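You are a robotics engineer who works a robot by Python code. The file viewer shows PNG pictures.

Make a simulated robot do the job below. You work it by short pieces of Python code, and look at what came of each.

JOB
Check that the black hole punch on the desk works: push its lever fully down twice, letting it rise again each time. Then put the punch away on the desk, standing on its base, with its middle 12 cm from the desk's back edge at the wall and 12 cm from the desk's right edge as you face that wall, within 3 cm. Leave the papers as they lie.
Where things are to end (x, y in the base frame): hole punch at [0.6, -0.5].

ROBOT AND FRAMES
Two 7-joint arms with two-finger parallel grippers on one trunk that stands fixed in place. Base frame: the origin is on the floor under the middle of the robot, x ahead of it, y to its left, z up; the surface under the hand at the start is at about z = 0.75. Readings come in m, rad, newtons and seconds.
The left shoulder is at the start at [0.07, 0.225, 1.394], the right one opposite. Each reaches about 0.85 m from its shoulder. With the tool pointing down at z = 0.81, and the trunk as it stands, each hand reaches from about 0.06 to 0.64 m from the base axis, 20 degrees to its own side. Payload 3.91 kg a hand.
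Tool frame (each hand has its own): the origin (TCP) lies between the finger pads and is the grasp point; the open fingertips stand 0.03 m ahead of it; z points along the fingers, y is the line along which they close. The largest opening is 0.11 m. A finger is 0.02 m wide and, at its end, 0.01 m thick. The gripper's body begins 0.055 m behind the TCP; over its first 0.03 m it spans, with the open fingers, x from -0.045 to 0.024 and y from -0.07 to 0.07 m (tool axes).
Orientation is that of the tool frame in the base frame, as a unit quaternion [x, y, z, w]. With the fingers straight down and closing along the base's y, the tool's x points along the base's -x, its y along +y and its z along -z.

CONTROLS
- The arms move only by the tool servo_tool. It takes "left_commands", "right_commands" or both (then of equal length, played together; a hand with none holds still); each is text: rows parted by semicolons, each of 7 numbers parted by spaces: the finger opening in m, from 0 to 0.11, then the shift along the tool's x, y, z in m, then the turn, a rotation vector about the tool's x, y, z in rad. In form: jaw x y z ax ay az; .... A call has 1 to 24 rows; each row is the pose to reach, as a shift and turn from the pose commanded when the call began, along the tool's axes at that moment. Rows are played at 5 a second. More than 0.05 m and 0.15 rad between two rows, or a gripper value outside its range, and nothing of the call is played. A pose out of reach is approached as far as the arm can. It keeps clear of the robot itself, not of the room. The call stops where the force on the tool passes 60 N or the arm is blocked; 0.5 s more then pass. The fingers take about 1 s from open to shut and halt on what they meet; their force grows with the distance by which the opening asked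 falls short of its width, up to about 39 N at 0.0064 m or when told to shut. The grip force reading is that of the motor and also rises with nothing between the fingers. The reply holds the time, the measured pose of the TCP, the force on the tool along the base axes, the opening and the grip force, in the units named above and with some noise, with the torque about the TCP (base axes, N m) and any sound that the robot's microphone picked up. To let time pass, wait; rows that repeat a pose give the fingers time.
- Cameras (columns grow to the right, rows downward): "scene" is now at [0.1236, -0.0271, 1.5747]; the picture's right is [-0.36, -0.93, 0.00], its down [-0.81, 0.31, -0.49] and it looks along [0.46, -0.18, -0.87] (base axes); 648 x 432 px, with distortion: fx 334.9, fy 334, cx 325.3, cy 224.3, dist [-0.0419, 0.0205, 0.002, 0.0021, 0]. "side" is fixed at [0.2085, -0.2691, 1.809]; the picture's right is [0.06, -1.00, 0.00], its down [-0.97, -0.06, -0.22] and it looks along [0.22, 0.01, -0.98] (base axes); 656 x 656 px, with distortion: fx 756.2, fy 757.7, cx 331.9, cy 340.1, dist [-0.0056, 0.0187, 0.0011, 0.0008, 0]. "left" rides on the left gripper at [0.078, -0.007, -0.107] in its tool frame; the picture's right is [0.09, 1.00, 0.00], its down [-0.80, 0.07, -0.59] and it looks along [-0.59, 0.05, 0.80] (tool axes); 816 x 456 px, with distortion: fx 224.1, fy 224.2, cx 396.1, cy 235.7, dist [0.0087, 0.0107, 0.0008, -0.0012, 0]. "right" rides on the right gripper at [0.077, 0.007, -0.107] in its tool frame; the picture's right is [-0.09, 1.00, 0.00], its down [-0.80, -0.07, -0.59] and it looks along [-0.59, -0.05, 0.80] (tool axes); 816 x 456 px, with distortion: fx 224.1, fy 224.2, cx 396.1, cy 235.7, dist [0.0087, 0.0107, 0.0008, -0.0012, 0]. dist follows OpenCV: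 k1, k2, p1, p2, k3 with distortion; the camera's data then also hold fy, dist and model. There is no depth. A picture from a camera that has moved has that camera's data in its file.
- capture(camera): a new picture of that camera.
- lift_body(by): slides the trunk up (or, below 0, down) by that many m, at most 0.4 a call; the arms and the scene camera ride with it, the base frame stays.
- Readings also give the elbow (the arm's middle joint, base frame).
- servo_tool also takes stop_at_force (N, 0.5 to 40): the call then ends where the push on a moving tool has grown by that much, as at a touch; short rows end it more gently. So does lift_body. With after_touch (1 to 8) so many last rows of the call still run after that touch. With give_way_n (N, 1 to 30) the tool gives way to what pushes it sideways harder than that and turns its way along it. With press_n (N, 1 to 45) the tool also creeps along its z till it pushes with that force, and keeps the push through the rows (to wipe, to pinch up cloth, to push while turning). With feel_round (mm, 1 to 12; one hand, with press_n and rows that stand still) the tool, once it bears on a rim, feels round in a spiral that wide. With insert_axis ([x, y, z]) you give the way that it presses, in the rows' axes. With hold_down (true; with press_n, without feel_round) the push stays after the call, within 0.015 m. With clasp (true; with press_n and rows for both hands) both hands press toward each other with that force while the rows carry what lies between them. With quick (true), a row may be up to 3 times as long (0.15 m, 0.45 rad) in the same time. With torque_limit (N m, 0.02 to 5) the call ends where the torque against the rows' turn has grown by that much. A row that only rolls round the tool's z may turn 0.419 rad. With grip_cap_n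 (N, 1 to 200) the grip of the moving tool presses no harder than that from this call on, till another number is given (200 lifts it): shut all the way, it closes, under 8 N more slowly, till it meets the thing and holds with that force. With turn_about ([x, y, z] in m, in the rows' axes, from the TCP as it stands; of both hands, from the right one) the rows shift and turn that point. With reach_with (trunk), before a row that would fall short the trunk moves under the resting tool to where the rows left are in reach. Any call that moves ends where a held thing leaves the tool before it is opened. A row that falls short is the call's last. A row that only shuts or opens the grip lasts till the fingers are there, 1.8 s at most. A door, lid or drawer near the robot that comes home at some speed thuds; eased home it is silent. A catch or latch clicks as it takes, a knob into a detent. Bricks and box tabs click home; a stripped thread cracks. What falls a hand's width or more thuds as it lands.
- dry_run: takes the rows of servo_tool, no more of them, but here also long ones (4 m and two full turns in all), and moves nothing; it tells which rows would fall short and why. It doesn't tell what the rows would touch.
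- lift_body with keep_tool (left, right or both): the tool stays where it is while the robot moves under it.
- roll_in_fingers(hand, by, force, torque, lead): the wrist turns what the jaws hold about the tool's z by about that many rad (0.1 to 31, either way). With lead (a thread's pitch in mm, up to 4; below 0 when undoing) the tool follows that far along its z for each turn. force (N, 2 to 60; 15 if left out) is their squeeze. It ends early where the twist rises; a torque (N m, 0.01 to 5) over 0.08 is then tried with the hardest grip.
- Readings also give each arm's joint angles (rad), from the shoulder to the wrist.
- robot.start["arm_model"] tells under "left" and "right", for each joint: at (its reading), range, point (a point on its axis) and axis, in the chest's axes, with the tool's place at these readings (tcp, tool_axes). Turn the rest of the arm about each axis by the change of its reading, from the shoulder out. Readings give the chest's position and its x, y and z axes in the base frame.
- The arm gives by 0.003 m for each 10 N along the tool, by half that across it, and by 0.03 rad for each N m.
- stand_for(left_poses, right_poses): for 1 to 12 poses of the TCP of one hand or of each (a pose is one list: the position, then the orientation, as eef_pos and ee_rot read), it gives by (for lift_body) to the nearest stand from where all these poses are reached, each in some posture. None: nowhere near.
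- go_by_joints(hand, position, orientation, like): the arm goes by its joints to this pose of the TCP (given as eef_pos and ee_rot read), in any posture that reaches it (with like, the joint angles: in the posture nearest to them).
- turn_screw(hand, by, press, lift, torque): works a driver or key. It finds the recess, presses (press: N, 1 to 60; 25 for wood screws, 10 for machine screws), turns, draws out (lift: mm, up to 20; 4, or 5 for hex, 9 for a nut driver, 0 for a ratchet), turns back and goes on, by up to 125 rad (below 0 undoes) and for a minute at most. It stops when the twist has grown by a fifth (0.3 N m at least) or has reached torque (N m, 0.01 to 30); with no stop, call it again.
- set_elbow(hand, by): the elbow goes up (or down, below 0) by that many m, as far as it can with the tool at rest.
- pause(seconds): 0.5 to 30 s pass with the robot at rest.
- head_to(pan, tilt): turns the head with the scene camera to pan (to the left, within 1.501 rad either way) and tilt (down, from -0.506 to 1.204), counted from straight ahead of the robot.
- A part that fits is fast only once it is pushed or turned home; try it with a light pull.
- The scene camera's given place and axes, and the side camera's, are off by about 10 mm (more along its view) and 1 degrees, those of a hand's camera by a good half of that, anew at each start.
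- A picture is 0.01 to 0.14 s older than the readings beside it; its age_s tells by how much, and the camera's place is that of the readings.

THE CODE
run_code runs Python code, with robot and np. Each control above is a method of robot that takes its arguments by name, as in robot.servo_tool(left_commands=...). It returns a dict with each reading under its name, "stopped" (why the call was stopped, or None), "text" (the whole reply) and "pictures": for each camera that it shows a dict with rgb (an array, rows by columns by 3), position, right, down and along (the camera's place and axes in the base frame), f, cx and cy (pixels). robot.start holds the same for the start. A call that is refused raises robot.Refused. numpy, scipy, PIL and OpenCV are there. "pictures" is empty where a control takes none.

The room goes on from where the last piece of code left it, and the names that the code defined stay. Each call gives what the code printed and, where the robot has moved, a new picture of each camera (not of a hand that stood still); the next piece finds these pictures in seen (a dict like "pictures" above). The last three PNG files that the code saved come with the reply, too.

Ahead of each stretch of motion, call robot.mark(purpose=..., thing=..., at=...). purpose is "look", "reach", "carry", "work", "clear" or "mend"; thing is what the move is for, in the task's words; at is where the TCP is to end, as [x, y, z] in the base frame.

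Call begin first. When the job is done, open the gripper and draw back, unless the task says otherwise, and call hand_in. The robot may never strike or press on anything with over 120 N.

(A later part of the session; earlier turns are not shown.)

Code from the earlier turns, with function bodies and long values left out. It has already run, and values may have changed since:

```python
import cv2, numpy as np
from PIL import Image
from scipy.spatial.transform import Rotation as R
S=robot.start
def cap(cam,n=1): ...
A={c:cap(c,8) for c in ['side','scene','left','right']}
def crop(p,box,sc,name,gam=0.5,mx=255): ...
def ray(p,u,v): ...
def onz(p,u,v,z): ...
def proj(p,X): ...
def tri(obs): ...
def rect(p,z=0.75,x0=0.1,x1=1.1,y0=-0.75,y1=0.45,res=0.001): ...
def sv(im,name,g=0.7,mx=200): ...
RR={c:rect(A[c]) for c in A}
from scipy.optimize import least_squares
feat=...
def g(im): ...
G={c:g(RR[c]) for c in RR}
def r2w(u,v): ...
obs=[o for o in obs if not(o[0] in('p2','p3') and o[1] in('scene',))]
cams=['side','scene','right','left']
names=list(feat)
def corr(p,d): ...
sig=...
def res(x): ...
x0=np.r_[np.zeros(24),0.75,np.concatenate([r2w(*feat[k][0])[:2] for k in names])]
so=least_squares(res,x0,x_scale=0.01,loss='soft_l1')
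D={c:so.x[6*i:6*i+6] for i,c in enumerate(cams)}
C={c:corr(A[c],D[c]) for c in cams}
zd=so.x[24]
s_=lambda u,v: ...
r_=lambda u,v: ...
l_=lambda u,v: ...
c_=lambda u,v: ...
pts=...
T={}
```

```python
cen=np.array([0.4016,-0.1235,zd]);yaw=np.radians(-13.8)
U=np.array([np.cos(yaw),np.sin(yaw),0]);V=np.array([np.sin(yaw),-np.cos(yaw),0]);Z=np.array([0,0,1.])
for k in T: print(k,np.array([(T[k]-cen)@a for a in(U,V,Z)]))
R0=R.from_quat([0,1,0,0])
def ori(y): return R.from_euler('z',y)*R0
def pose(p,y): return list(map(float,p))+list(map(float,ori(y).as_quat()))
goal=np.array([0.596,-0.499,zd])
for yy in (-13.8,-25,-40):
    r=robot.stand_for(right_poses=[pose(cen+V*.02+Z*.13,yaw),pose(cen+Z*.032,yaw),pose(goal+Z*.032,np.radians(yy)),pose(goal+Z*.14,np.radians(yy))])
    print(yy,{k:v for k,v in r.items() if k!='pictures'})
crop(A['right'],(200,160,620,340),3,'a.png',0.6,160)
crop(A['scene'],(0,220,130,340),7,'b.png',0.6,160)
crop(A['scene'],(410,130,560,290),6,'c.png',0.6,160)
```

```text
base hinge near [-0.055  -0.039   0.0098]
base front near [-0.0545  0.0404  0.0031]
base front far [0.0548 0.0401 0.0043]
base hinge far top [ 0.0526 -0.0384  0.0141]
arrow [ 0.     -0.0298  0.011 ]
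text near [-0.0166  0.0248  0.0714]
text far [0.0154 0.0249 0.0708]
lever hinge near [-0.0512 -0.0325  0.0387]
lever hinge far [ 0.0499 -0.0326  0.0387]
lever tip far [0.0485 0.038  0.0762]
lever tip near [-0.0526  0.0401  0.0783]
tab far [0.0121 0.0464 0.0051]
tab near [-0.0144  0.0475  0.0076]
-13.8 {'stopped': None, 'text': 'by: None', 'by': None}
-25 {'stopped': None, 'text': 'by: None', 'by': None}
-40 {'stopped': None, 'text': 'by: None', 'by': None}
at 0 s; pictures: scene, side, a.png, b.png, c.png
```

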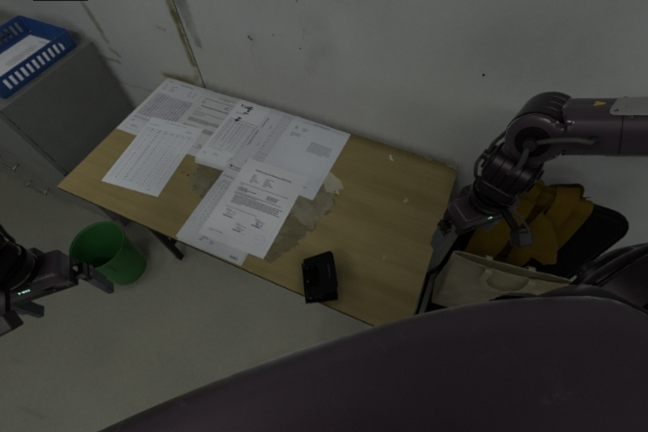

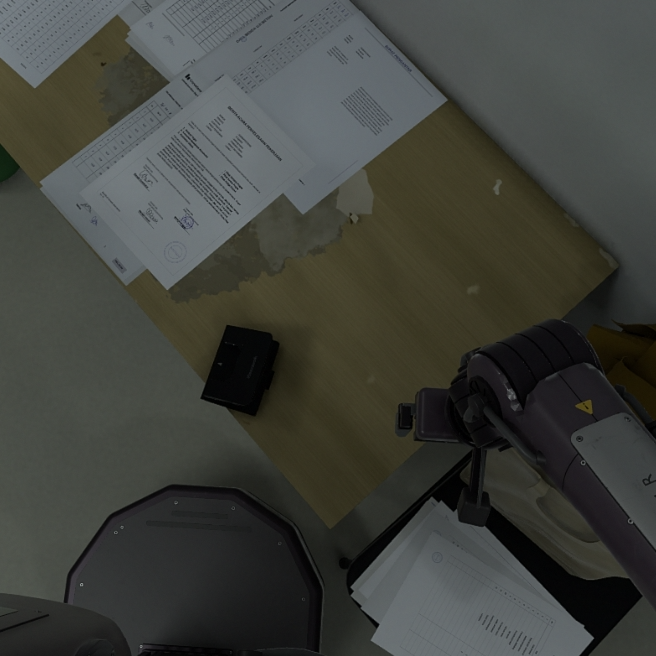

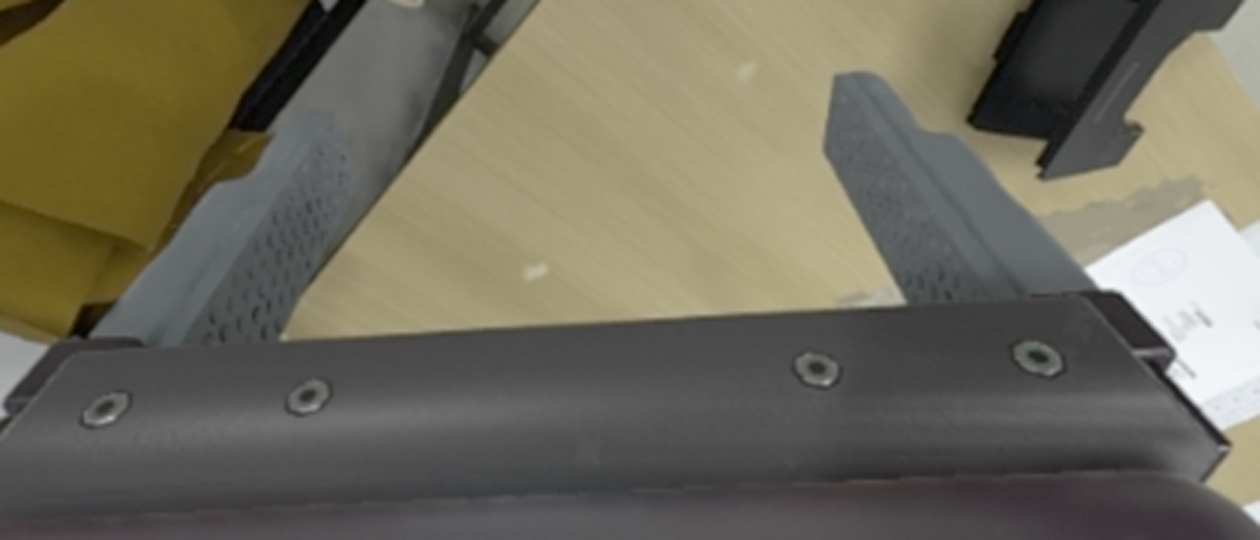

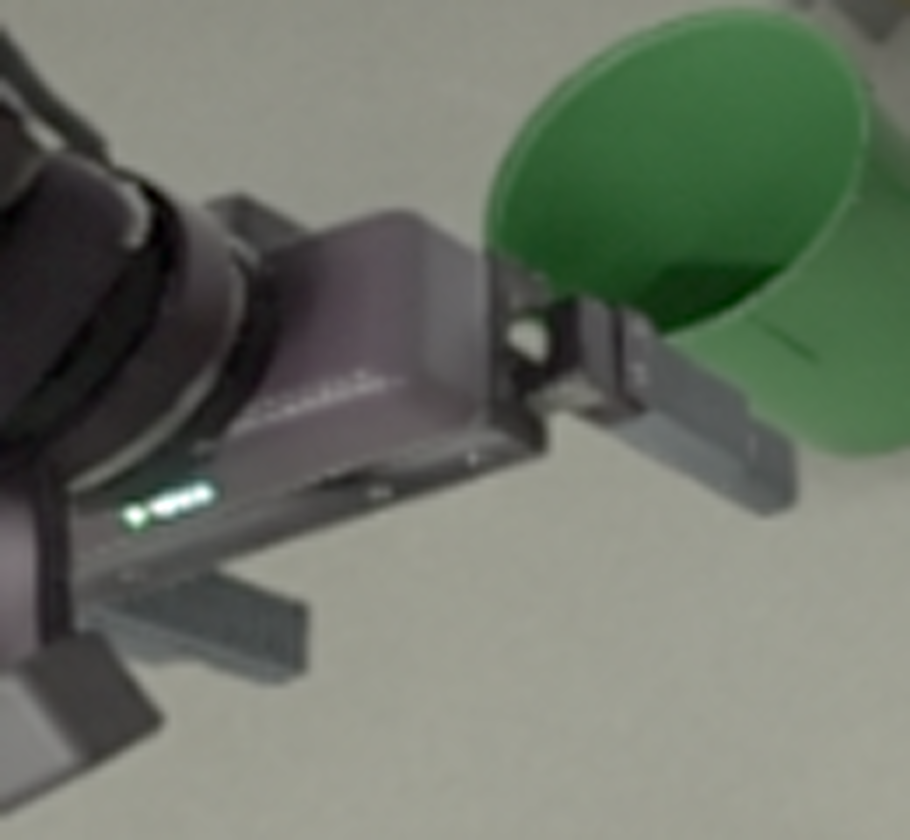

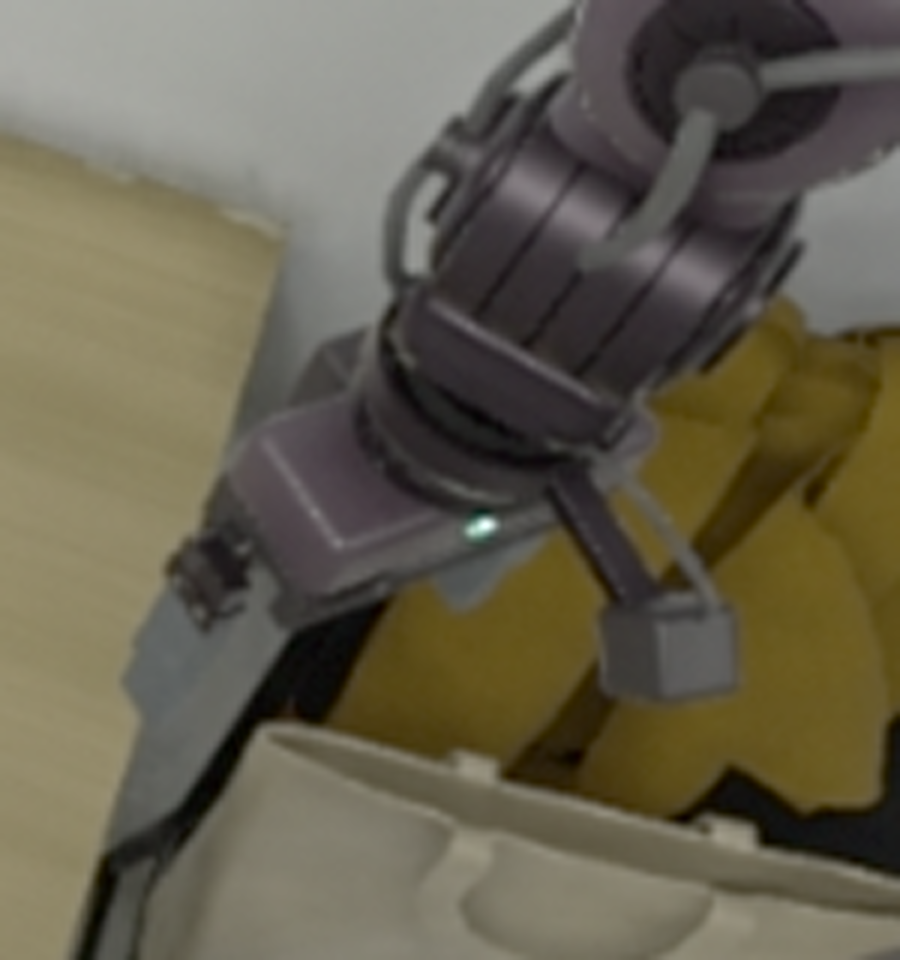

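```python
def ori(y,lean=0): return R.from_euler('z',y)*R.from_euler('y',-lean)*R0
print(ori(yaw,np.radians(15)).apply([0,0,1]))
def pose(p,y,l=0): return list(map(float,p))+list(map(float,ori(y,l).as_quat()))
def tcp_for(tip,y,l): return tip-0.03*ori(y,l).apply([0,0,1])
for l in (5,8,10,12,15,18,22):
  for yy in (-13.8,-28):
    L=np.radians(l);Y=np.radians(yy)
    r=robot.stand_for(right_poses=[pose(tcp_for(cen+Z*.005,yaw,L),yaw,L),pose(tcp_for(goal+Z*.005,Y,L),Y,L),pose(tcp_for(goal+Z*.05,Y,L),Y,L)])
    print(l,yy,r['text'])
```

```text
[ 0.2513 -0.0617 -0.9659]
5 -13.8 by: -0.4
5 -28 by: -0.4
8 -13.8 by: -0.4
8 -28 by: -0.4
10 -13.8 by: -0.4
10 -28 by: -0.4
12 -13.8 by: -0.4
12 -28 by: -0.4
15 -13.8 by: -0.4
15 -28 by: -0.4
18 -13.8 by: -0.4
18 -28 by: -0.4
22 -13.8 by: -0.3
22 -28 by: -0.3
at 0 s; pictures: scene, side
```

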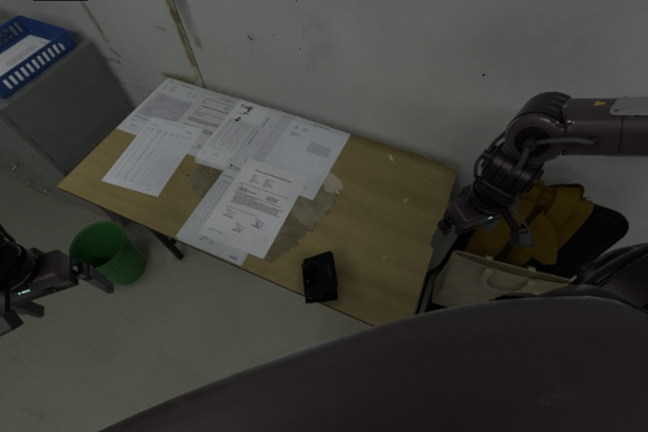

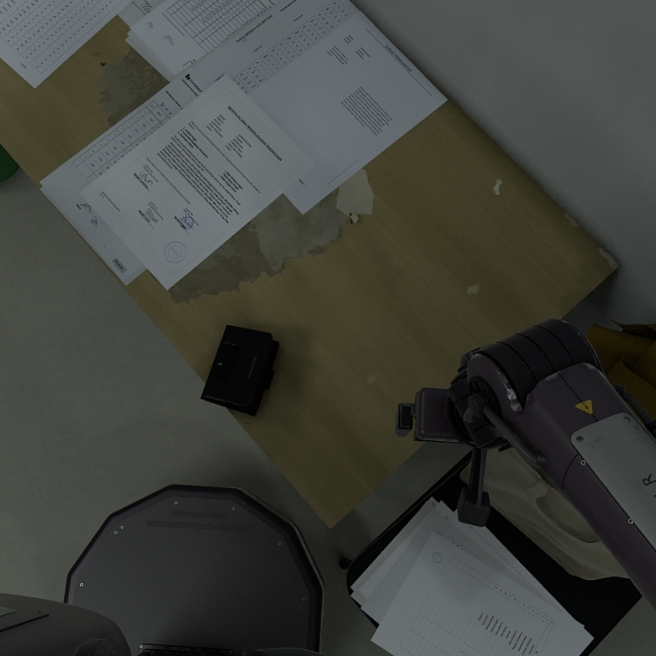

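```python
M=S['arm_model']['right']
at=np.array(M['at']);rg=np.array(M['range']);pp=np.array(M['point']);ax=np.array(M['axis']);ax/=np.linalg.norm(ax,axis=1)[:,None]
CA=np.array(S['chest axes']).T;CP=np.array(S['chest position'])
def fk(q,dz=0):
    Rm=np.eye(3);t=np.zeros(3);js=[]
    for i in range(7):
        js.append(Rm@pp[i]+t)
        Ri=R.from_rotvec(ax[i]*(q[i]-at[i])).as_matrix()
        t=t+Rm@(pp[i]-Ri@pp[i]);Rm=Rm@Ri
    o=CP+[0,0,dz]
    return o+CA@(Rm@np.array(M['tcp'])+t),CA@Rm@np.array(M['tool_axes']).T,np.array(js)@CA.T+o
print(fk(at)[:2])
def ik(p,Rr,dz,q0):
    def f(q):
        a,b,_=fk(q,dz)
        return np.r_[(a-p)*100,R.from_matrix(b@Rr.as_matrix().T).as_rotvec()*30,(q-q0)*0.05]
    s=least_squares(f,np.clip(q0,rg[:,0]+.021,rg[:,1]-.021),bounds=(rg[:,0]+.02,rg[:,1]-.02))
    return s.x,np.linalg.norm(s.fun[:3])*10,np.linalg.norm(s.fun[3:6])/30
for l in (10,15,20):
  for dz in (-0.15,-0.2,-0.25,-0.3,-0.35):
    L=np.radians(l);Y=np.radians(-28)
    q,e,_=ik(tcp_for(cen+Z*.005,yaw,L),ori(yaw,L),dz,at)
    q2=q
    for s in np.linspace(0,1,5):
        y=yaw+(Y-yaw)*s
        q2,e2,e3=ik(tcp_for(cen+(goal-cen)*s+Z*.005,y,L),ori(y,L),dz,q2)
    print(l,dz,q.round(2),round(e,1),q2.round(2),round(e2,1),round(e3,3),fk(q,dz)[2][3].round(2),fk(q2,dz)[2][3].round(2))
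```

```text
(array([ 0.3072, -0.3962,  1.013 ]), array([[-1.    , -0.0002,  0.0018],
       [-0.0002,  1.    , -0.0002],
       [-0.0018, -0.0002, -1.    ]]))
10 -0.15 [ 0.68  0.6  -1.15  1.76 -1.45 -0.88  2.73] 0.0 [ 1.06  0.68 -1.09  0.43 -1.08 -0.3   1.62] 0.0 0.0 [ 0.24 -0.38  1.05] [ 0.29 -0.4   1.13]
10 -0.2 [ 1.04  0.66 -1.46  1.9  -1.45 -0.64  2.98] 2.0 [ 1.23  0.81 -1.47  0.69 -1.14 -0.1   1.92] 0.0 0.0 [ 0.29 -0.39  1.07] [ 0.28 -0.43  1.12]
10 -0.25 [ 1.18  0.73 -1.49  1.99 -1.45 -0.5   2.98] 15.2 [ 1.35  0.88 -1.52  0.81 -1.23 -0.09  1.98] 0.0 0.0 [ 0.29 -0.41  1.05] [ 0.27 -0.44  1.1 ]
10 -0.3 [ 1.36  0.78 -1.54  2.05 -1.45 -0.32  2.98] 26.2 [ 1.54  0.91 -1.71  0.9  -1.27  0.01  2.07] 0.0 0.0 [ 0.29 -0.42  1.05] [ 0.27 -0.45  1.08]
10 -0.35 [ 1.58  0.81 -1.61  2.09 -1.45 -0.13  2.98] 34.6 [ 1.74  0.91 -1.91  0.96 -1.31  0.11  2.12] 0.0 0.0 [ 0.29 -0.43  1.05] [ 0.27 -0.45  1.07]
15 -0.15 [ 0.1   0.32 -0.46  1.8  -1.45 -1.41  2.18] 0.0 [ 0.67  0.67 -0.29  0.74 -0.96 -0.82  1.29] 0.0 0.0 [ 0.12 -0.31  0.96] [ 0.23 -0.41  1.07]
15 -0.2 [-0.15  0.1  -0.24  2.03 -0.84 -1.66  1.33] 0.0 [ 0.52  0.41  0.34  1.02 -0.72 -1.33  0.73] 0.0 0.0 [ 0.04 -0.25  0.89] [ 0.22 -0.35  0.97]
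15 -0.25 [ 1.1   0.75 -1.44  2.04 -1.45 -0.64  2.98] 18.1 [ 1.26  0.97 -1.4   0.99 -1.16 -0.21  2.02] 0.0 0.0 [ 0.28 -0.41  1.04] [ 0.25 -0.46  1.09]
15 -0.3 [ 1.28  0.81 -1.48  2.11 -1.45 -0.47  2.98] 29.8 [ 1.5   1.01 -1.64  1.07 -1.21 -0.11  2.12] 0.0 0.0 [ 0.28 -0.43  1.03] [ 0.25 -0.47  1.08]
15 -0.35 [ 1.51  0.85 -1.55  2.15 -1.45 -0.26  2.98] 39.3 [ 1.7   1.02 -1.8   1.11 -1.27 -0.03  2.16] 0.0 0.0 [ 0.28 -0.44  1.03] [ 0.24 -0.47  1.06]
20 -0.15 [ 0.14  0.51 -0.67  1.89 -1.07 -1.35  2.06] 0.0 [ 0.61  0.75 -0.43  0.89 -0.91 -0.71  1.43] 0.0 0.0 [ 0.12 -0.36  0.98] [ 0.21 -0.42  1.07]
20 -0.2 [-0.11  0.26 -0.36  2.05 -0.91 -1.58  1.57] 0.0 [ 0.46  0.5   0.22  1.08 -0.86 -1.18  0.98] 0.0 0.0 [ 0.06 -0.3   0.9 ] [ 0.2  -0.37  0.97]
20 -0.25 [-0.16  0.15 -0.3   2.18 -0.68 -1.72  1.24] 0.0 [ 0.47  0.32  0.45  1.25 -0.62 -1.44  0.59] 0.0 0.0 [ 0.04 -0.26  0.85] [ 0.21 -0.33  0.9 ]
20 -0.3 [ 1.18  0.84 -1.42  2.17 -1.45 -0.62  2.98] 32.5 [ 1.42  1.09 -1.55  1.21 -1.15 -0.22  2.14] 0.0 0.0 [ 0.27 -0.43  1.01] [ 0.23 -0.48  1.07]
20 -0.35 [ 1.41  0.89 -1.49  2.22 -1.45 -0.41  2.98] 42.9 [ 1.63  1.1  -1.7   1.24 -1.23 -0.15  2.19] 0.0 0.0 [ 0.27 -0.45  1.01] [ 0.22 -0.48  1.05]
at 0 s; pictures: none, as the robot has not moved
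```

```python
def loc(X): return np.array([(X-cen)@a for a in(U,V,Z)])
for k,o in {'pin1':[s_(368,302),l_(470,628),c_(262,398)],'pin2':[s_(430,316),l_(340,597),c_(325,385)],'leverlow':[l_(630,780)],'cut far':[s_(345,290),r_(606,668),l_(480,645)],'cut near':[s_(238,592),r_(818,398),l_(245,228)]}.items():
    if len(o)>1:
        X,e=tri(o);print(k,loc(X),np.array(e))
def onu(o,u):
    a,d=ray(*o);return loc(a+d*(u-(a-cen)@U)/(d@U))
print('lever rear low',onu(l_(630,780),.051),onu(l_(550,780),.051),'base top',onu(l_(732,785),.0545),onu(l_(830,796),.0545))
n=(Z*np.cos(.505)-V*np.sin(.505));p0=(T['text near']+T['text far'])/2
def onl(o):
    a,d=ray(*o);return loc(a+d*((p0-a)@n)/(d@n))
print('cutout end',onl(s_(455,460)),onl(r_(620,540)),'tip',onl(s_(665,490)),onl(r_(520,510)))
cur={'p':np.array(S['right_eef_pos']),'R':R.from_quat(S['right_ee_rot'])}
def rows(wps,base=None):
    b=base or cur
    out=[]
    for w,p,Rr in wps:
        d=b['R'].inv().apply(p-b['p']);r=(b['R'].inv()*Rr).as_rotvec()
        out.append(' '.join(f'{x:.5f}' for x in [w,*d,*r]))
    return '; '.join(out)
L=np.radians(14);Y=np.radians(-25)
for up in (0.15,0.13):
    o=Z*up
    w=[(0,cen+V*.01+Z*.122+o,ori(yaw)),(0,cen+V*.023+Z*.065+o,ori(yaw)),(0,cen+V*.01+Z*.122+o,ori(yaw)),
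     (.11,tcp_for(cen+Z*.09,yaw,L)+o,ori(yaw,L)),(.11,tcp_for(cen+Z*.005,yaw,L)+o,ori(yaw,L)),
     (.08,tcp_for(cen+Z*.05,yaw,L)+o,ori(yaw,L)),(.08,tcp_for(goal+Z*.04,Y,L)+o,ori(Y,L)),(.08,tcp_for(goal+Z*.002,Y,L)+o,ori(Y,L)),(.11,tcp_for(goal+Z*.12,Y,L)+o,ori(Y,L))]
    print(robot.dry_run(right_commands=rows(w))['text'])
```

```text
pin1 [ 0.0274 -0.0274  0.0335] [0.0005 0.0002 0.0005]
pin2 [ 0.0275 -0.0147  0.0373] [0.0003 0.0005 0.0006]
cut far [ 0.028  -0.0315  0.0381] [0.0012 0.001  0.0006]
cut near [-0.0284 -0.0321  0.0389] [0.0014 0.0012 0.0009]
lever rear low [ 0.051  -0.0332  0.0269] [ 0.051  -0.0307  0.0368] base top [ 0.0545 -0.0316  0.0085] [ 0.0545 -0.0398 -0.0006]
cutout end [0.0015 0.0011 0.058 ] [-0.0038  0.0023  0.0586] tip [0.0037 0.0399 0.0794] [-0.0134  0.0441  0.0818]
right hand would fall short: row 4 (row 4: joint 5, 7 at its end (1 is at the shoulder); short by 0.012 m and 0.227 rad; another posture of the arm reaches the last pose; with reach_with the robot looks for a place from which the rows are in reach)
right hand would fall short: row 4 (row 4: joint 5, 7 at its end (1 is at the shoulder); short by 0.008 m and 0.122 rad; another posture of the arm reaches the last pose; with reach_with the robot looks for a place from which the rows are in reach)
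at 0 s; pictures: scene, side
```

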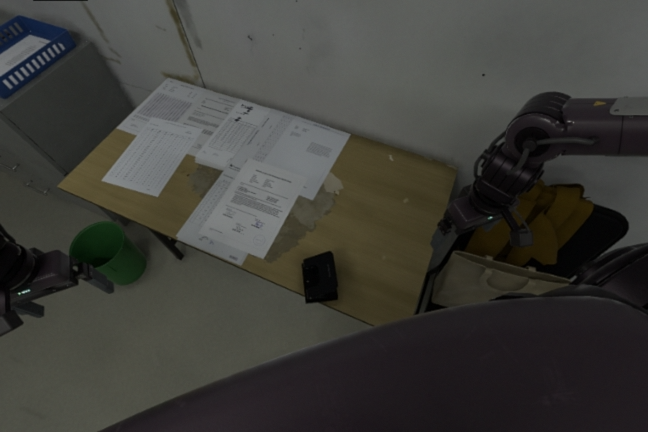

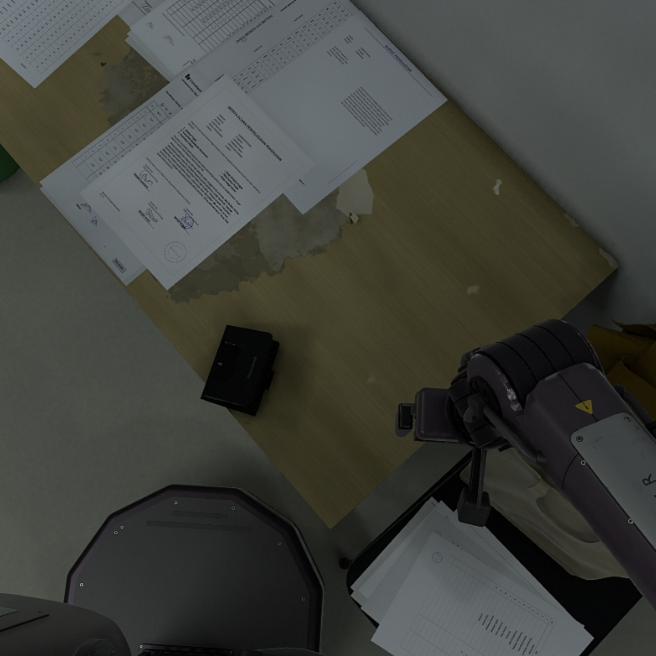

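```python
for l,up,up2 in ((14,0,0.14),(14,.09,.09),(14,.10,.10),(14,.11,.11),(15,.10,.10),(12,0,.14),(10,0,.16),(10,.1,.16),(8,0,.18),(5,0,.22)):
    o=Z*up;o2=Z*up2;L=np.radians(l)
    w=[(0,cen+V*.01+Z*.122+o,ori(yaw)),(0,cen+V*.023+Z*.065+o,ori(yaw)),(0,cen+V*.01+Z*.122+o,ori(yaw)),
     (.11,tcp_for(cen+Z*.09,yaw,L/2)+o,ori(yaw,L/2)),(.11,tcp_for(cen+Z*.005,yaw,L)+o,ori(yaw,L)),
     (.08,tcp_for(cen+Z*.04,yaw,L)+o,ori(yaw,L)),(.08,tcp_for(goal+Z*.03,Y,L)+o2,ori(Y,L)),(.08,tcp_for(goal+Z*.002,Y,L)+o2,ori(Y,L)),(.11,tcp_for(goal+Z*.12,Y,L)+o2,ori(Y,L))]
    print(l,up,up2,robot.dry_run(right_commands=rows(w))['text'], ik(w[7][1],w[7][2],0,np.array([1,.7,-1,.6,-1.1,-.3,1.6]))[0].round(2))
```

```text
14 0 0.14 every row is in reach [ 0.94  0.75 -1.02  0.62 -0.99 -0.34  1.61]
14 0.09 0.09 every row is in reach [ 0.97  0.55 -1.02  0.23 -0.86 -0.25  1.41]
14 0.1 0.1 every row is in reach [ 0.95  0.62 -1.05  0.36 -0.89 -0.26  1.49]
14 0.11 0.11 every row is in reach [ 0.95  0.66 -1.05  0.45 -0.91 -0.29  1.53]
15 0.1 0.1 every row is in reach [ 0.93  0.66 -1.05  0.44 -0.87 -0.28  1.53]
12 0 0.14 every row is in reach [ 0.99  0.7  -1.03  0.5  -1.02 -0.32  1.57]
10 0 0.16 every row is in reach [ 1.04  0.7  -1.03  0.47 -1.1  -0.33  1.57]
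10 0.1 0.16 every row is in reach [ 1.04  0.7  -1.03  0.47 -1.1  -0.33  1.57]
8 0 0.18 every row is in reach [ 1.1   0.68 -1.03  0.42 -1.17 -0.34  1.55]
5 0 0.22 every row is in reach [ 1.22  0.65 -1.04  0.32 -1.29 -0.37  1.53]
at 0 s; pictures: scene, side
```

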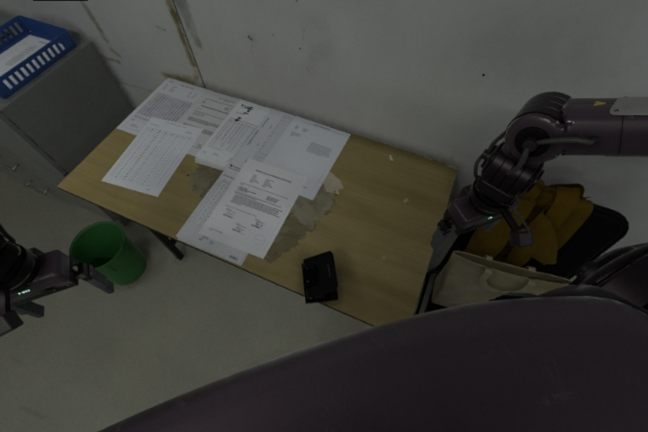

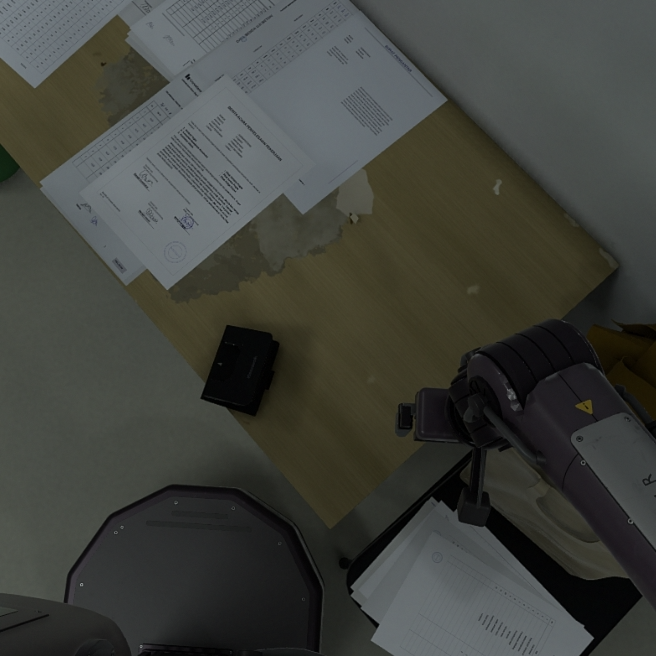

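```python
from scipy.spatial.transform import Slerp
from math import comb
def bez(cs,s):
    n=len(cs)-1
    return sum(comb(n,i)*s**i*(1-s)**(n-i)*np.array(c) for i,c in enumerate(cs))
def path(ctrl,R1,w,n,w0=None):
    cs=[cur['p']]+list(ctrl);ss=np.linspace(0,1,200);Pp=np.array([bez(cs,s) for s in ss])
    a=np.r_[0,np.cumsum(np.linalg.norm(np.diff(Pp,axis=0),axis=1))];a/=max(a[-1],1e-9)
    sl=Slerp([0,1],R.concatenate([cur['R'],R1]));out=[]
    for i in range(1,n+1):
        t=i/n;e=t*t*(3-2*t)
        out.append((w if w0 is None else w0+(w-w0)*min(1,t*1.5),bez(cs,np.interp(e,a,ss)),sl(e)))
    return out
def show(r):
    print('t',r['time'],'stop',r['stopped'],'tcp',np.array(r['right_eef_pos']),'loc',loc(np.array(r['right_eef_pos'])),'F',r['right_ft_force'],'T',r['right_ft_torque'],'w',r['right_width'],r['right_gripper_force'],'q',r['right_joint angles'],'chest',r['chest position'])
def go(w,**kw):
    r=robot.servo_tool(right_commands=rows(w),**kw)
    if r['stopped']: cur['p']=np.array(r['right_eef_pos']);cur['R']=R.from_quat(r['right_ee_rot'])
    else: cur['p']=w[-1][1];cur['R']=w[-1][2]
    show(r);return r
tgt=cen+V*.011+Z*.125
w=path([tgt+Z*.075,tgt],ori(yaw),0.0,13,0.11)
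print(robot.dry_run(right_commands=rows(w))['text'])
robot.mark(purpose='reach',thing="hole punch's lever",at=tgt.tolist())
r=go(w);print(r['text'])
B=cap('right',8)
crop(B,(280,90,540,290),4,'a.png',0.6,110)
```

```text
every row is in reach
t 3.7 stop None tcp [ 0.3979 -0.1342  0.8774] loc [-0.001   0.0113  0.128 ] F [-0.3, -0.2, -0.6] T [0.01, -0.05, 0.01] w 0.0 29.4 q [0.824, 0.614, -1.415, 1.566, -1.223, -0.588, 2.606] chest [0.0056, 0.0012, 1.3944]
time: 3.7
left_eef_pos: [0.4404, 0.3268, 1.0374]
left_ee_rot: [0.0, 1.0, 0.0, -0.002]
left_ft_force: [-0.2, 0.6, -0.3]
left_ft_torque: [0.02, 0.03, 0.03]
left_width: 0.11
left_gripper_force: 0.1
left_joint angles: [1.152, 1.131, -1.333, 1.77, -1.461, -0.201, 2.178]
left_elbow: [0.2073, 0.4864, 1.3372]
right_eef_pos: [0.3979, -0.1342, 0.8774]
right_ee_rot: [0.12, 0.993, 0.001, 0.001]
right_ft_force: [-0.3, -0.2, -0.6]
right_ft_torque: [0.01, -0.05, 0.01]
right_width: 0.0
right_gripper_force: 29.4
right_joint angles: [0.824, 0.614, -1.415, 1.566, -1.223, -0.588, 2.606]
right_elbow: [0.2613, -0.3835, 1.2214]
right joints allow a turn about the tool's z of: [0.524, -6.109]
trunk travel left (down, up): [-0.889, 0.051]
chest position: [0.0056, 0.0012, 1.3944]
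chest axes: [[1.0, 0.0, -0.0038], [0.0, 1.0, -0.0008], [0.0038, 0.0008, 1.0]]
head pan, tilt: [-0.37, 1.052]
at 4 s; pictures: scene, right, side, a.png
```

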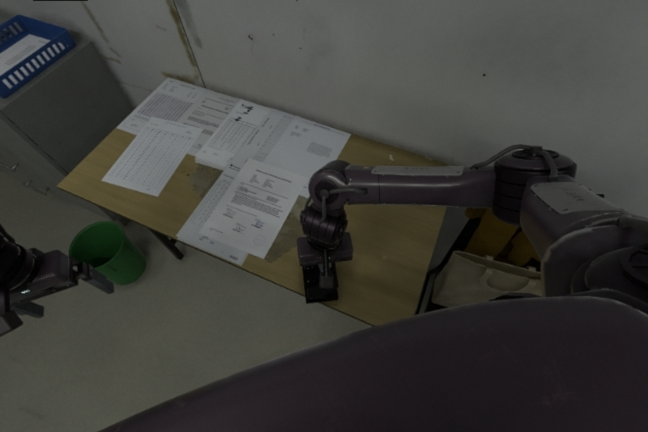

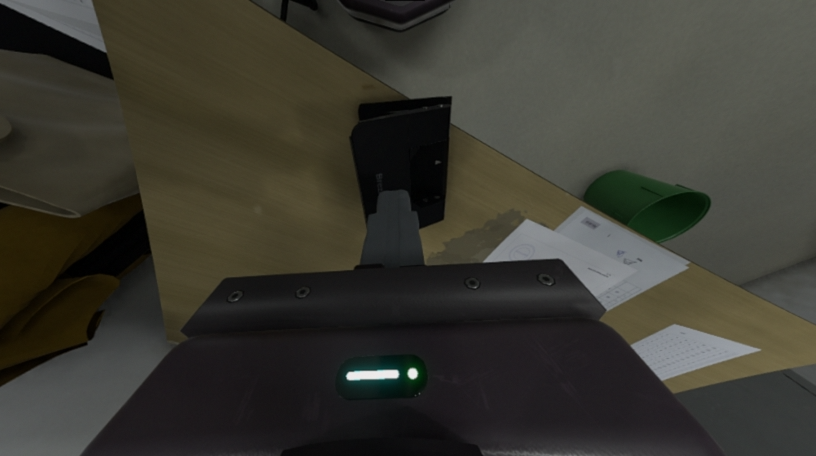

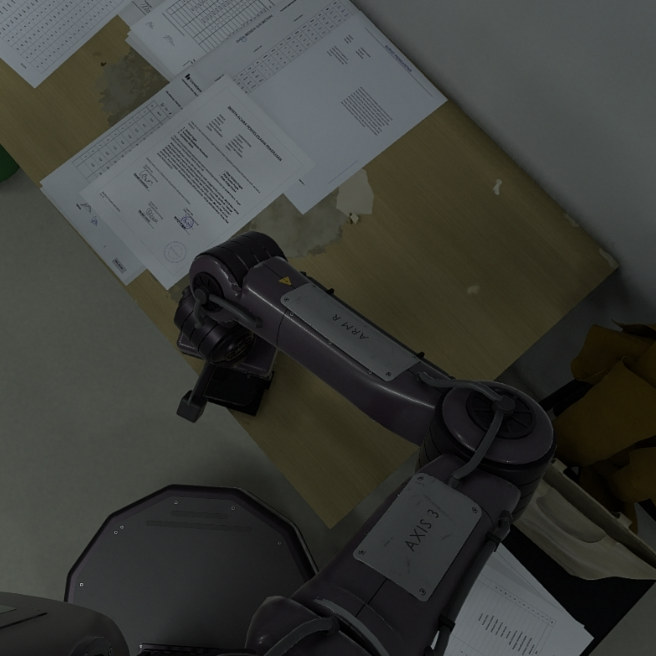

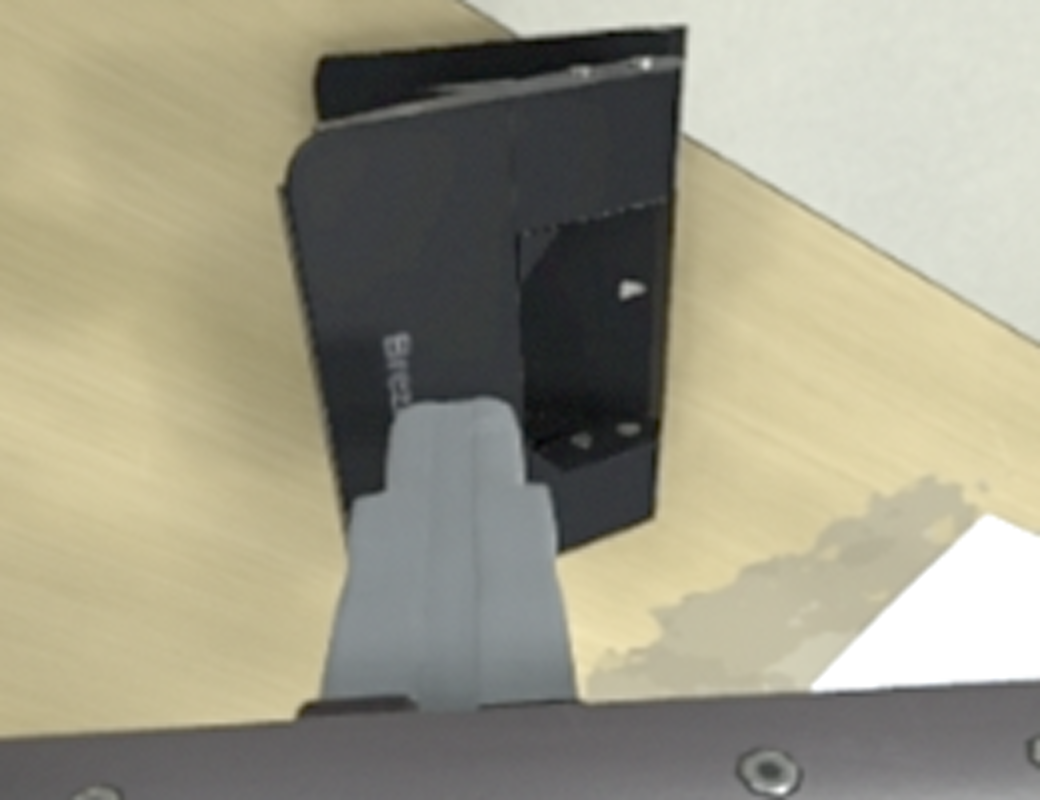

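```python
Bc=corr(B,D['right'])
def W(u,v,z): return cen+U*u+V*v+Z*z
def overlay(p,box,sc,name,polys,mx=110):
    im=crop(p,box,sc,name,0.6,mx).copy()
    for pl,col in polys:
        uv=(proj(p,np.array(pl))-box[:2]+.5)*sc-.5
        if len(uv)==1: cv2.circle(im,tuple(map(int,uv[0])),4,col,1)
        else: cv2.polylines(im,[uv.astype(np.int32)],True,col,1)
    Image.fromarray(im).save(name)
H=np.array([-.0274,.0335])
def lev(u,v,z,a):
    d=np.array([v,z])-H;c,s=np.cos(a),np.sin(a)
    return W(u,H[0]+c*d[0]+s*d[1],H[1]-s*d[0]+c*d[1])
def model(a=0):
    return [([W(-.0545,-.04,0.003),W(-.0545,.04,0.003),W(.0545,.04,0.003),W(.0545,-.04,0.003)],(255,0,0)),
     ([lev(-.051,-.032,.0387,a),lev(-.051,.039,.079,a),lev(.051,.039,.079,a),lev(.051,-.032,.0387,a)],(0,255,0)),
     ([W(0,-.0298,.011)],(255,255,0)),([lev(-.0166,.0248,.0714,a)],(255,255,0)),([W(.0274,-.0274,.0335)],(255,255,0))]
def tips(r):
    p=np.array(r['right_eef_pos']);Rr=R.from_quat(r['right_ee_rot']);h=r['right_width']/2
    return [([p+Rr.apply([x,s*y,.03]) for x,y in((-.01,h),(.01,h),(.01,h+.01),(-.01,h+.01))],(0,255,255)) for s in(1,-1)]
overlay(Bc,(330,85,480,245),6,'a.png',model()+tips(r))
b_=lambda u,v:(Bc,280+(u+.5)/4-.5,90+(v+.5)/4-.5)
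for k,o in {'arrow':[b_(632,289),l_(553,457)],'textnear':[b_(397,334),r_(598,485)],'pin1':[b_(628,429),l_(470,628)],'base hinge near':[b_(686,25),r_(818,213),l_(530,100)],'bhn2':[b_(686,25),r_(818,213)],'bhn3':[b_(686,25),l_(530,100)],'bhn4':[b_(686,25),l_(410,58)]}.items():
    X,e=tri(o);print(k,loc(X),np.array(e))
crop(A['left'],(40,0,130,125),9,'b.png',0.7,80)
crop(B,(410,90,470,230),8,'c.png',0.8,35)
```

```text
arrow [-0.0009 -0.0324  0.0134] [0. 0.]
textnear [-0.0153  0.0215  0.068 ] [0.0002 0.0002]
pin1 [ 0.0267 -0.0288  0.0349] [0.0002 0.0002]
base hinge near [-0.0543 -0.044   0.0025] [0.0006 0.0006 0.0002]
bhn2 [-0.0541 -0.0447  0.0012] [0.0004 0.0004]
bhn3 [-0.0546 -0.0443  0.0033] [0.0002 0.0002]
bhn4 [-0.0558 -0.0419  0.0149] [0.0001 0.0001]
at 4 s; pictures: a.png, b.png, c.png
```

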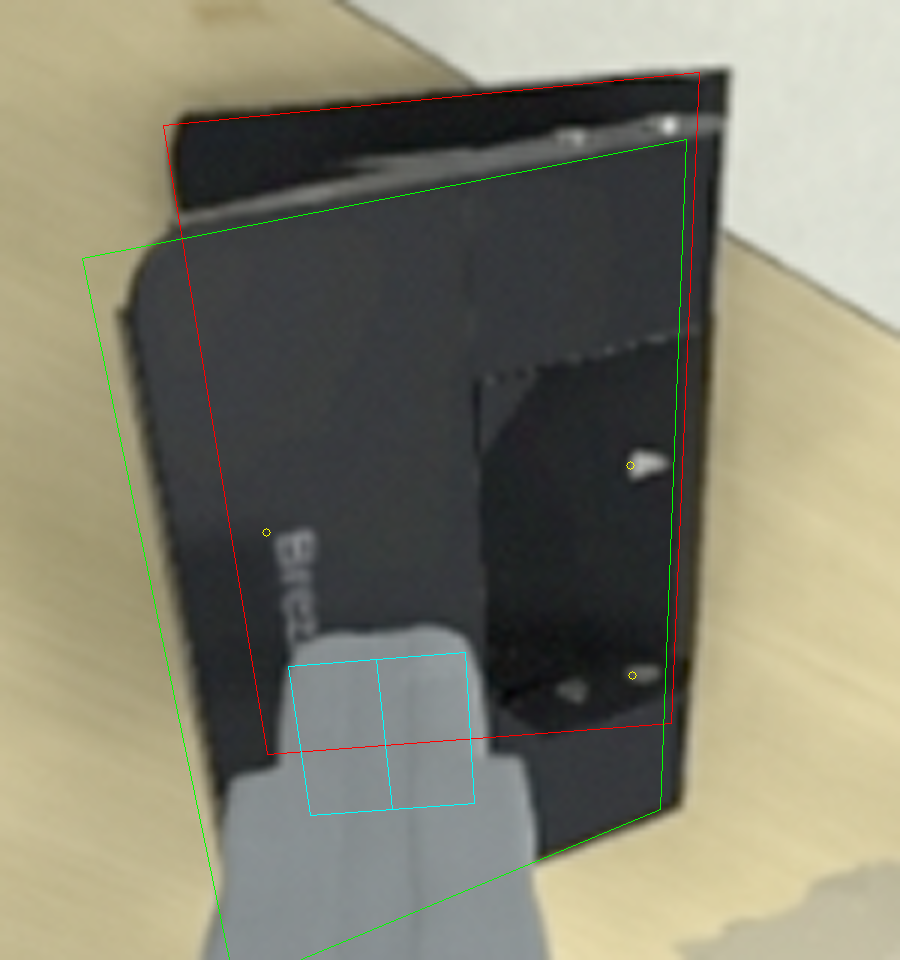

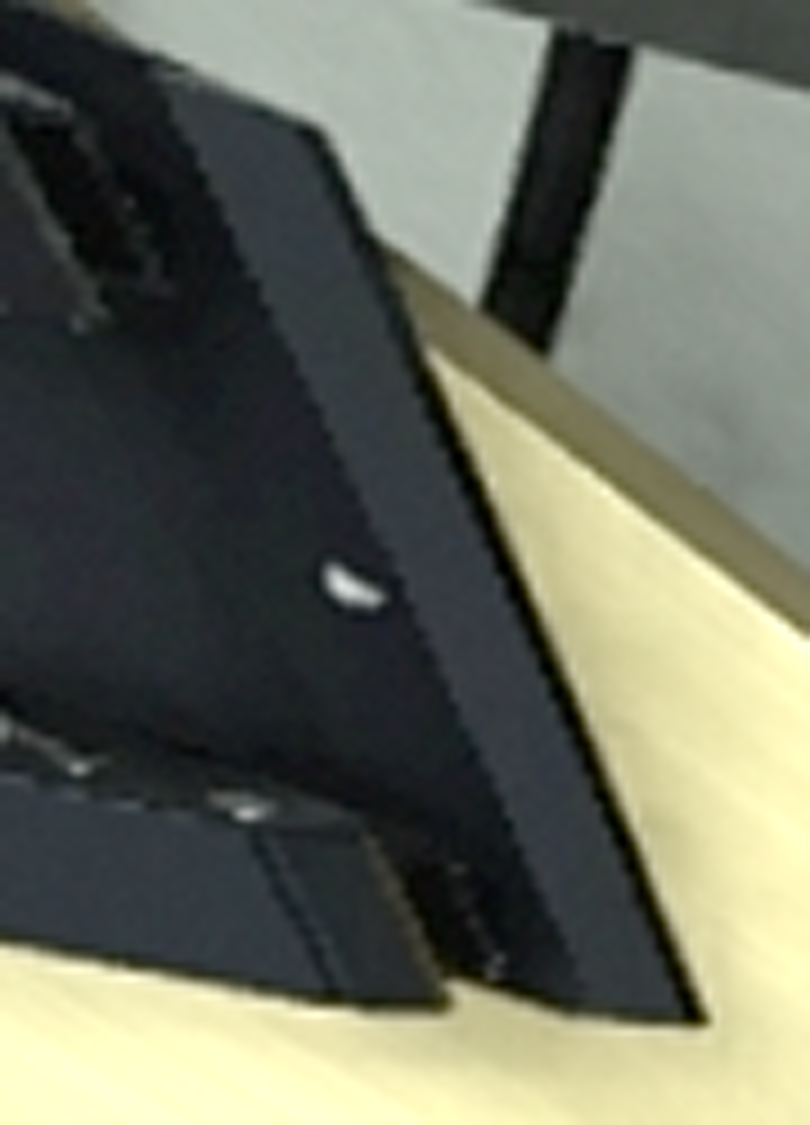

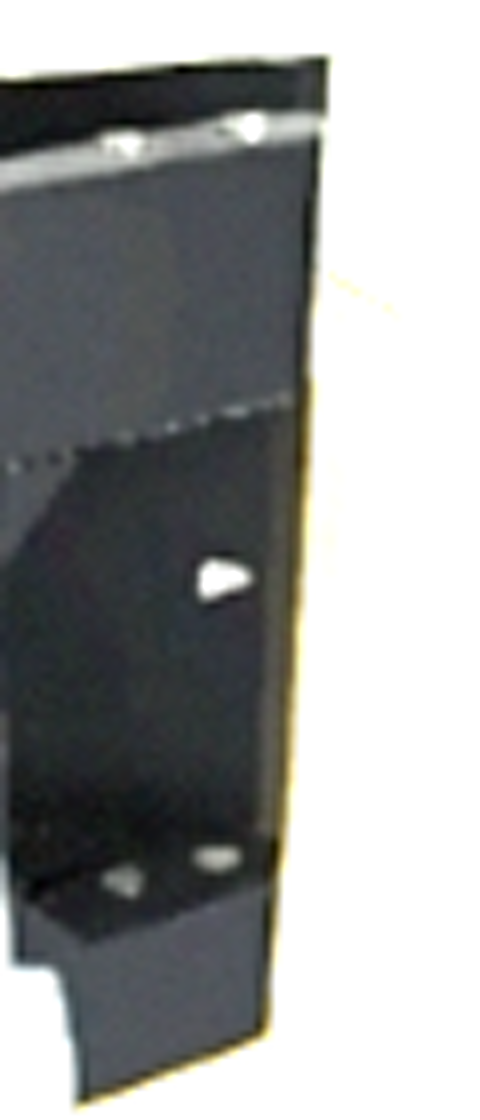

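```python
cen=cen-0.003*V
def arc(a,extra=0): return lev(0,.0225,.0695,np.radians(a))-V*.009+Z*(.03-extra)
robot.mark(purpose='work',thing="hole punch's lever",at=arc(29).tolist())
R1=ori(yaw)
w=[(0,arc(0)+Z*.012,R1),(0,arc(0),R1)]+[(0,arc(a,.002),R1) for a in (3,7,11,15,18)]
r=go(w,stop_at_force=35)
B=cap('right',4);Bc=corr(B,D['right'])
overlay(Bc,(300,60,520,280),4,'a.png',model(np.radians(16))+tips(r))
crop(cap('left',4),(0,0,140,130),6,'b.png',0.6,90)
```

```text
t 6.1 stop None tcp [ 0.3959 -0.1425  0.8346] loc [-0.001   0.0228  0.0852] F [-0.5, -2.1, 4.6] T [-0.1, 0.05, 0.06] w 0.0 29.4 q [0.771, 0.592, -1.45, 1.445, -1.084, -0.588, 2.473] chest [0.0047, 0.0016, 1.3941]
at 6 s; pictures: scene, right, side, a.png, b.png
```

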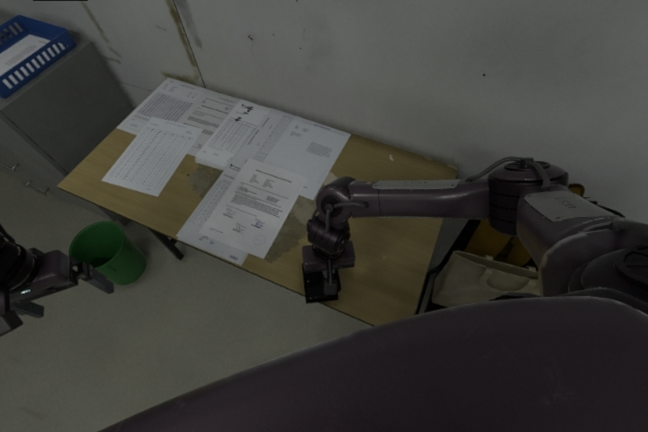

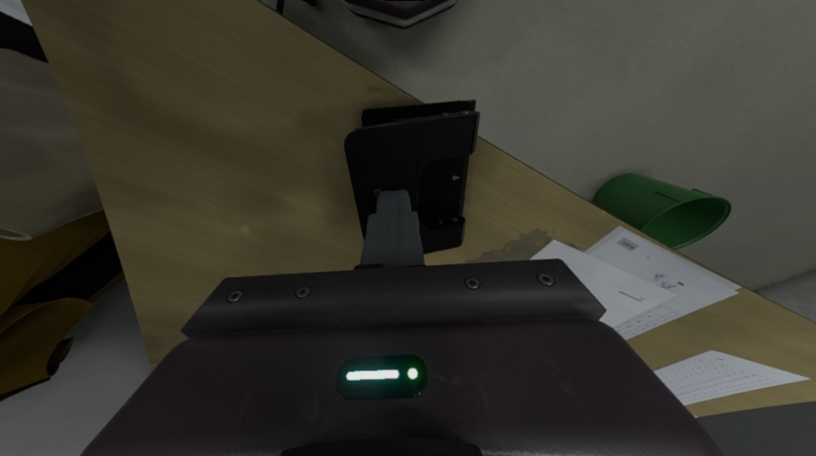

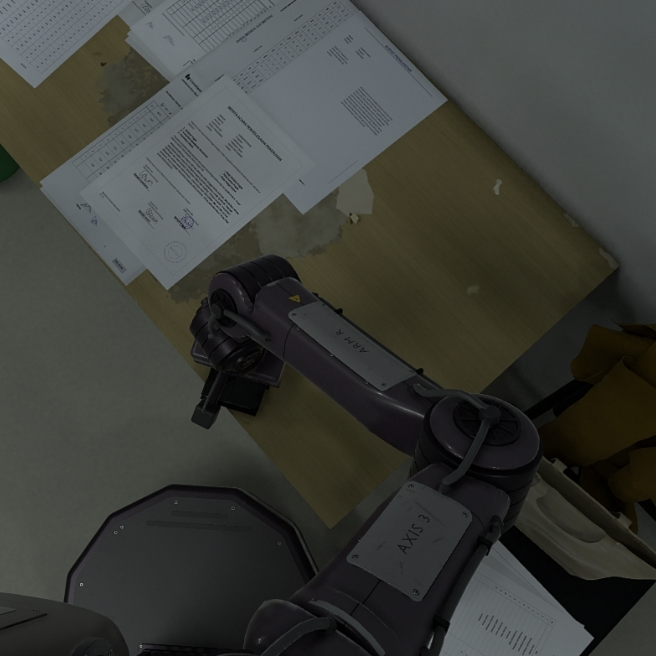

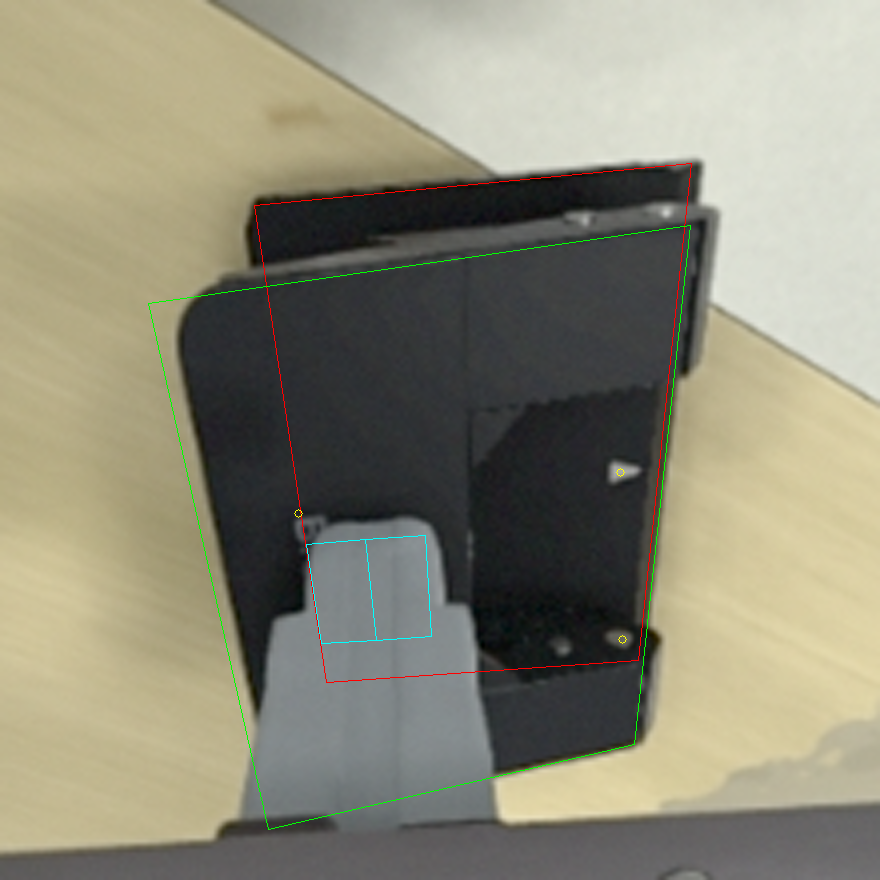

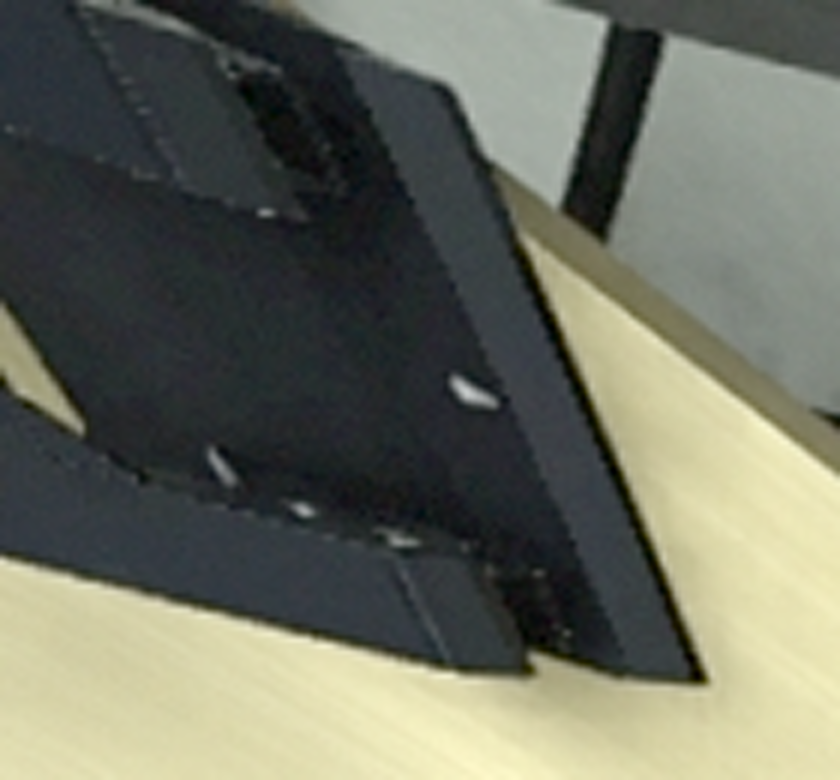

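```python
w=[(0,arc(a,.002)-V*.001,R1) for a in (21,24,27,29,31,33,35,37,39,41,43,45)]
r=go(w,stop_at_force=20);print(r['text'])
B=cap('right',4);Bc=corr(B,D['right']);Bdown1=Bc
overlay(Bc,(300,60,520,280),4,'a.png',model(np.radians(29))+tips(r))
crop(cap('left',4),(0,0,140,130),6,'b.png',0.6,90)
```

```text
t 8.8 stop stopped in row 11 (right hand): the force on the tool changed by as much as was asked; the commanded pose now lies on the row's line, as far along as the tool got tcp [ 0.3968 -0.1445  0.8202] loc [0.0003 0.0245 0.0708] F [-0.4, -1.4, 7.5] T [0.0, 0.03, 0.06] w 0.0 29.1 q [0.77, 0.578, -1.484, 1.4, -1.033, -0.567, 2.44] chest [0.0044, 0.0017, 1.3941]
time: 8.8
left_eef_pos: [0.4403, 0.3268, 1.0376]
left_ee_rot: [0.0, 1.0, 0.0, -0.002]
left_ft_force: [-0.2, 0.5, -0.1]
left_ft_torque: [0.01, 0.01, 0.02]
left_width: 0.11
left_gripper_force: 0.0
left_joint angles: [1.152, 1.129, -1.333, 1.768, -1.461, -0.201, 2.176]
left_elbow: [0.2073, 0.4864, 1.3372]
right_eef_pos: [0.3968, -0.1445, 0.8202]
right_ee_rot: [0.12, 0.993, 0.001, 0.001]
right_ft_force: [-0.4, -1.4, 7.5]
right_ft_torque: [0.0, 0.03, 0.06]
right_width: 0.0
right_gripper_force: 29.1
right_joint angles: [0.77, 0.578, -1.484, 1.4, -1.033, -0.567, 2.44]
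right_elbow: [0.2546, -0.374, 1.2077]
right joints allow a turn about the tool's z of: [3.142, -6.109]
trunk travel left (down, up): [-0.889, 0.051]
chest position: [0.0044, 0.0017, 1.3941]
chest axes: [[1.0, 0.0002, -0.0031], [-0.0002, 1.0, -0.0008], [0.0031, 0.0008, 1.0]]
head pan, tilt: [-0.37, 1.052]
heard: thud
stopped in row 11 (right hand): the force on the tool changed by as much as was asked; the commanded pose now lies on the row's line, as far along as the tool got
at 9 s; pictures: scene, right, side, a.png, b.png
```

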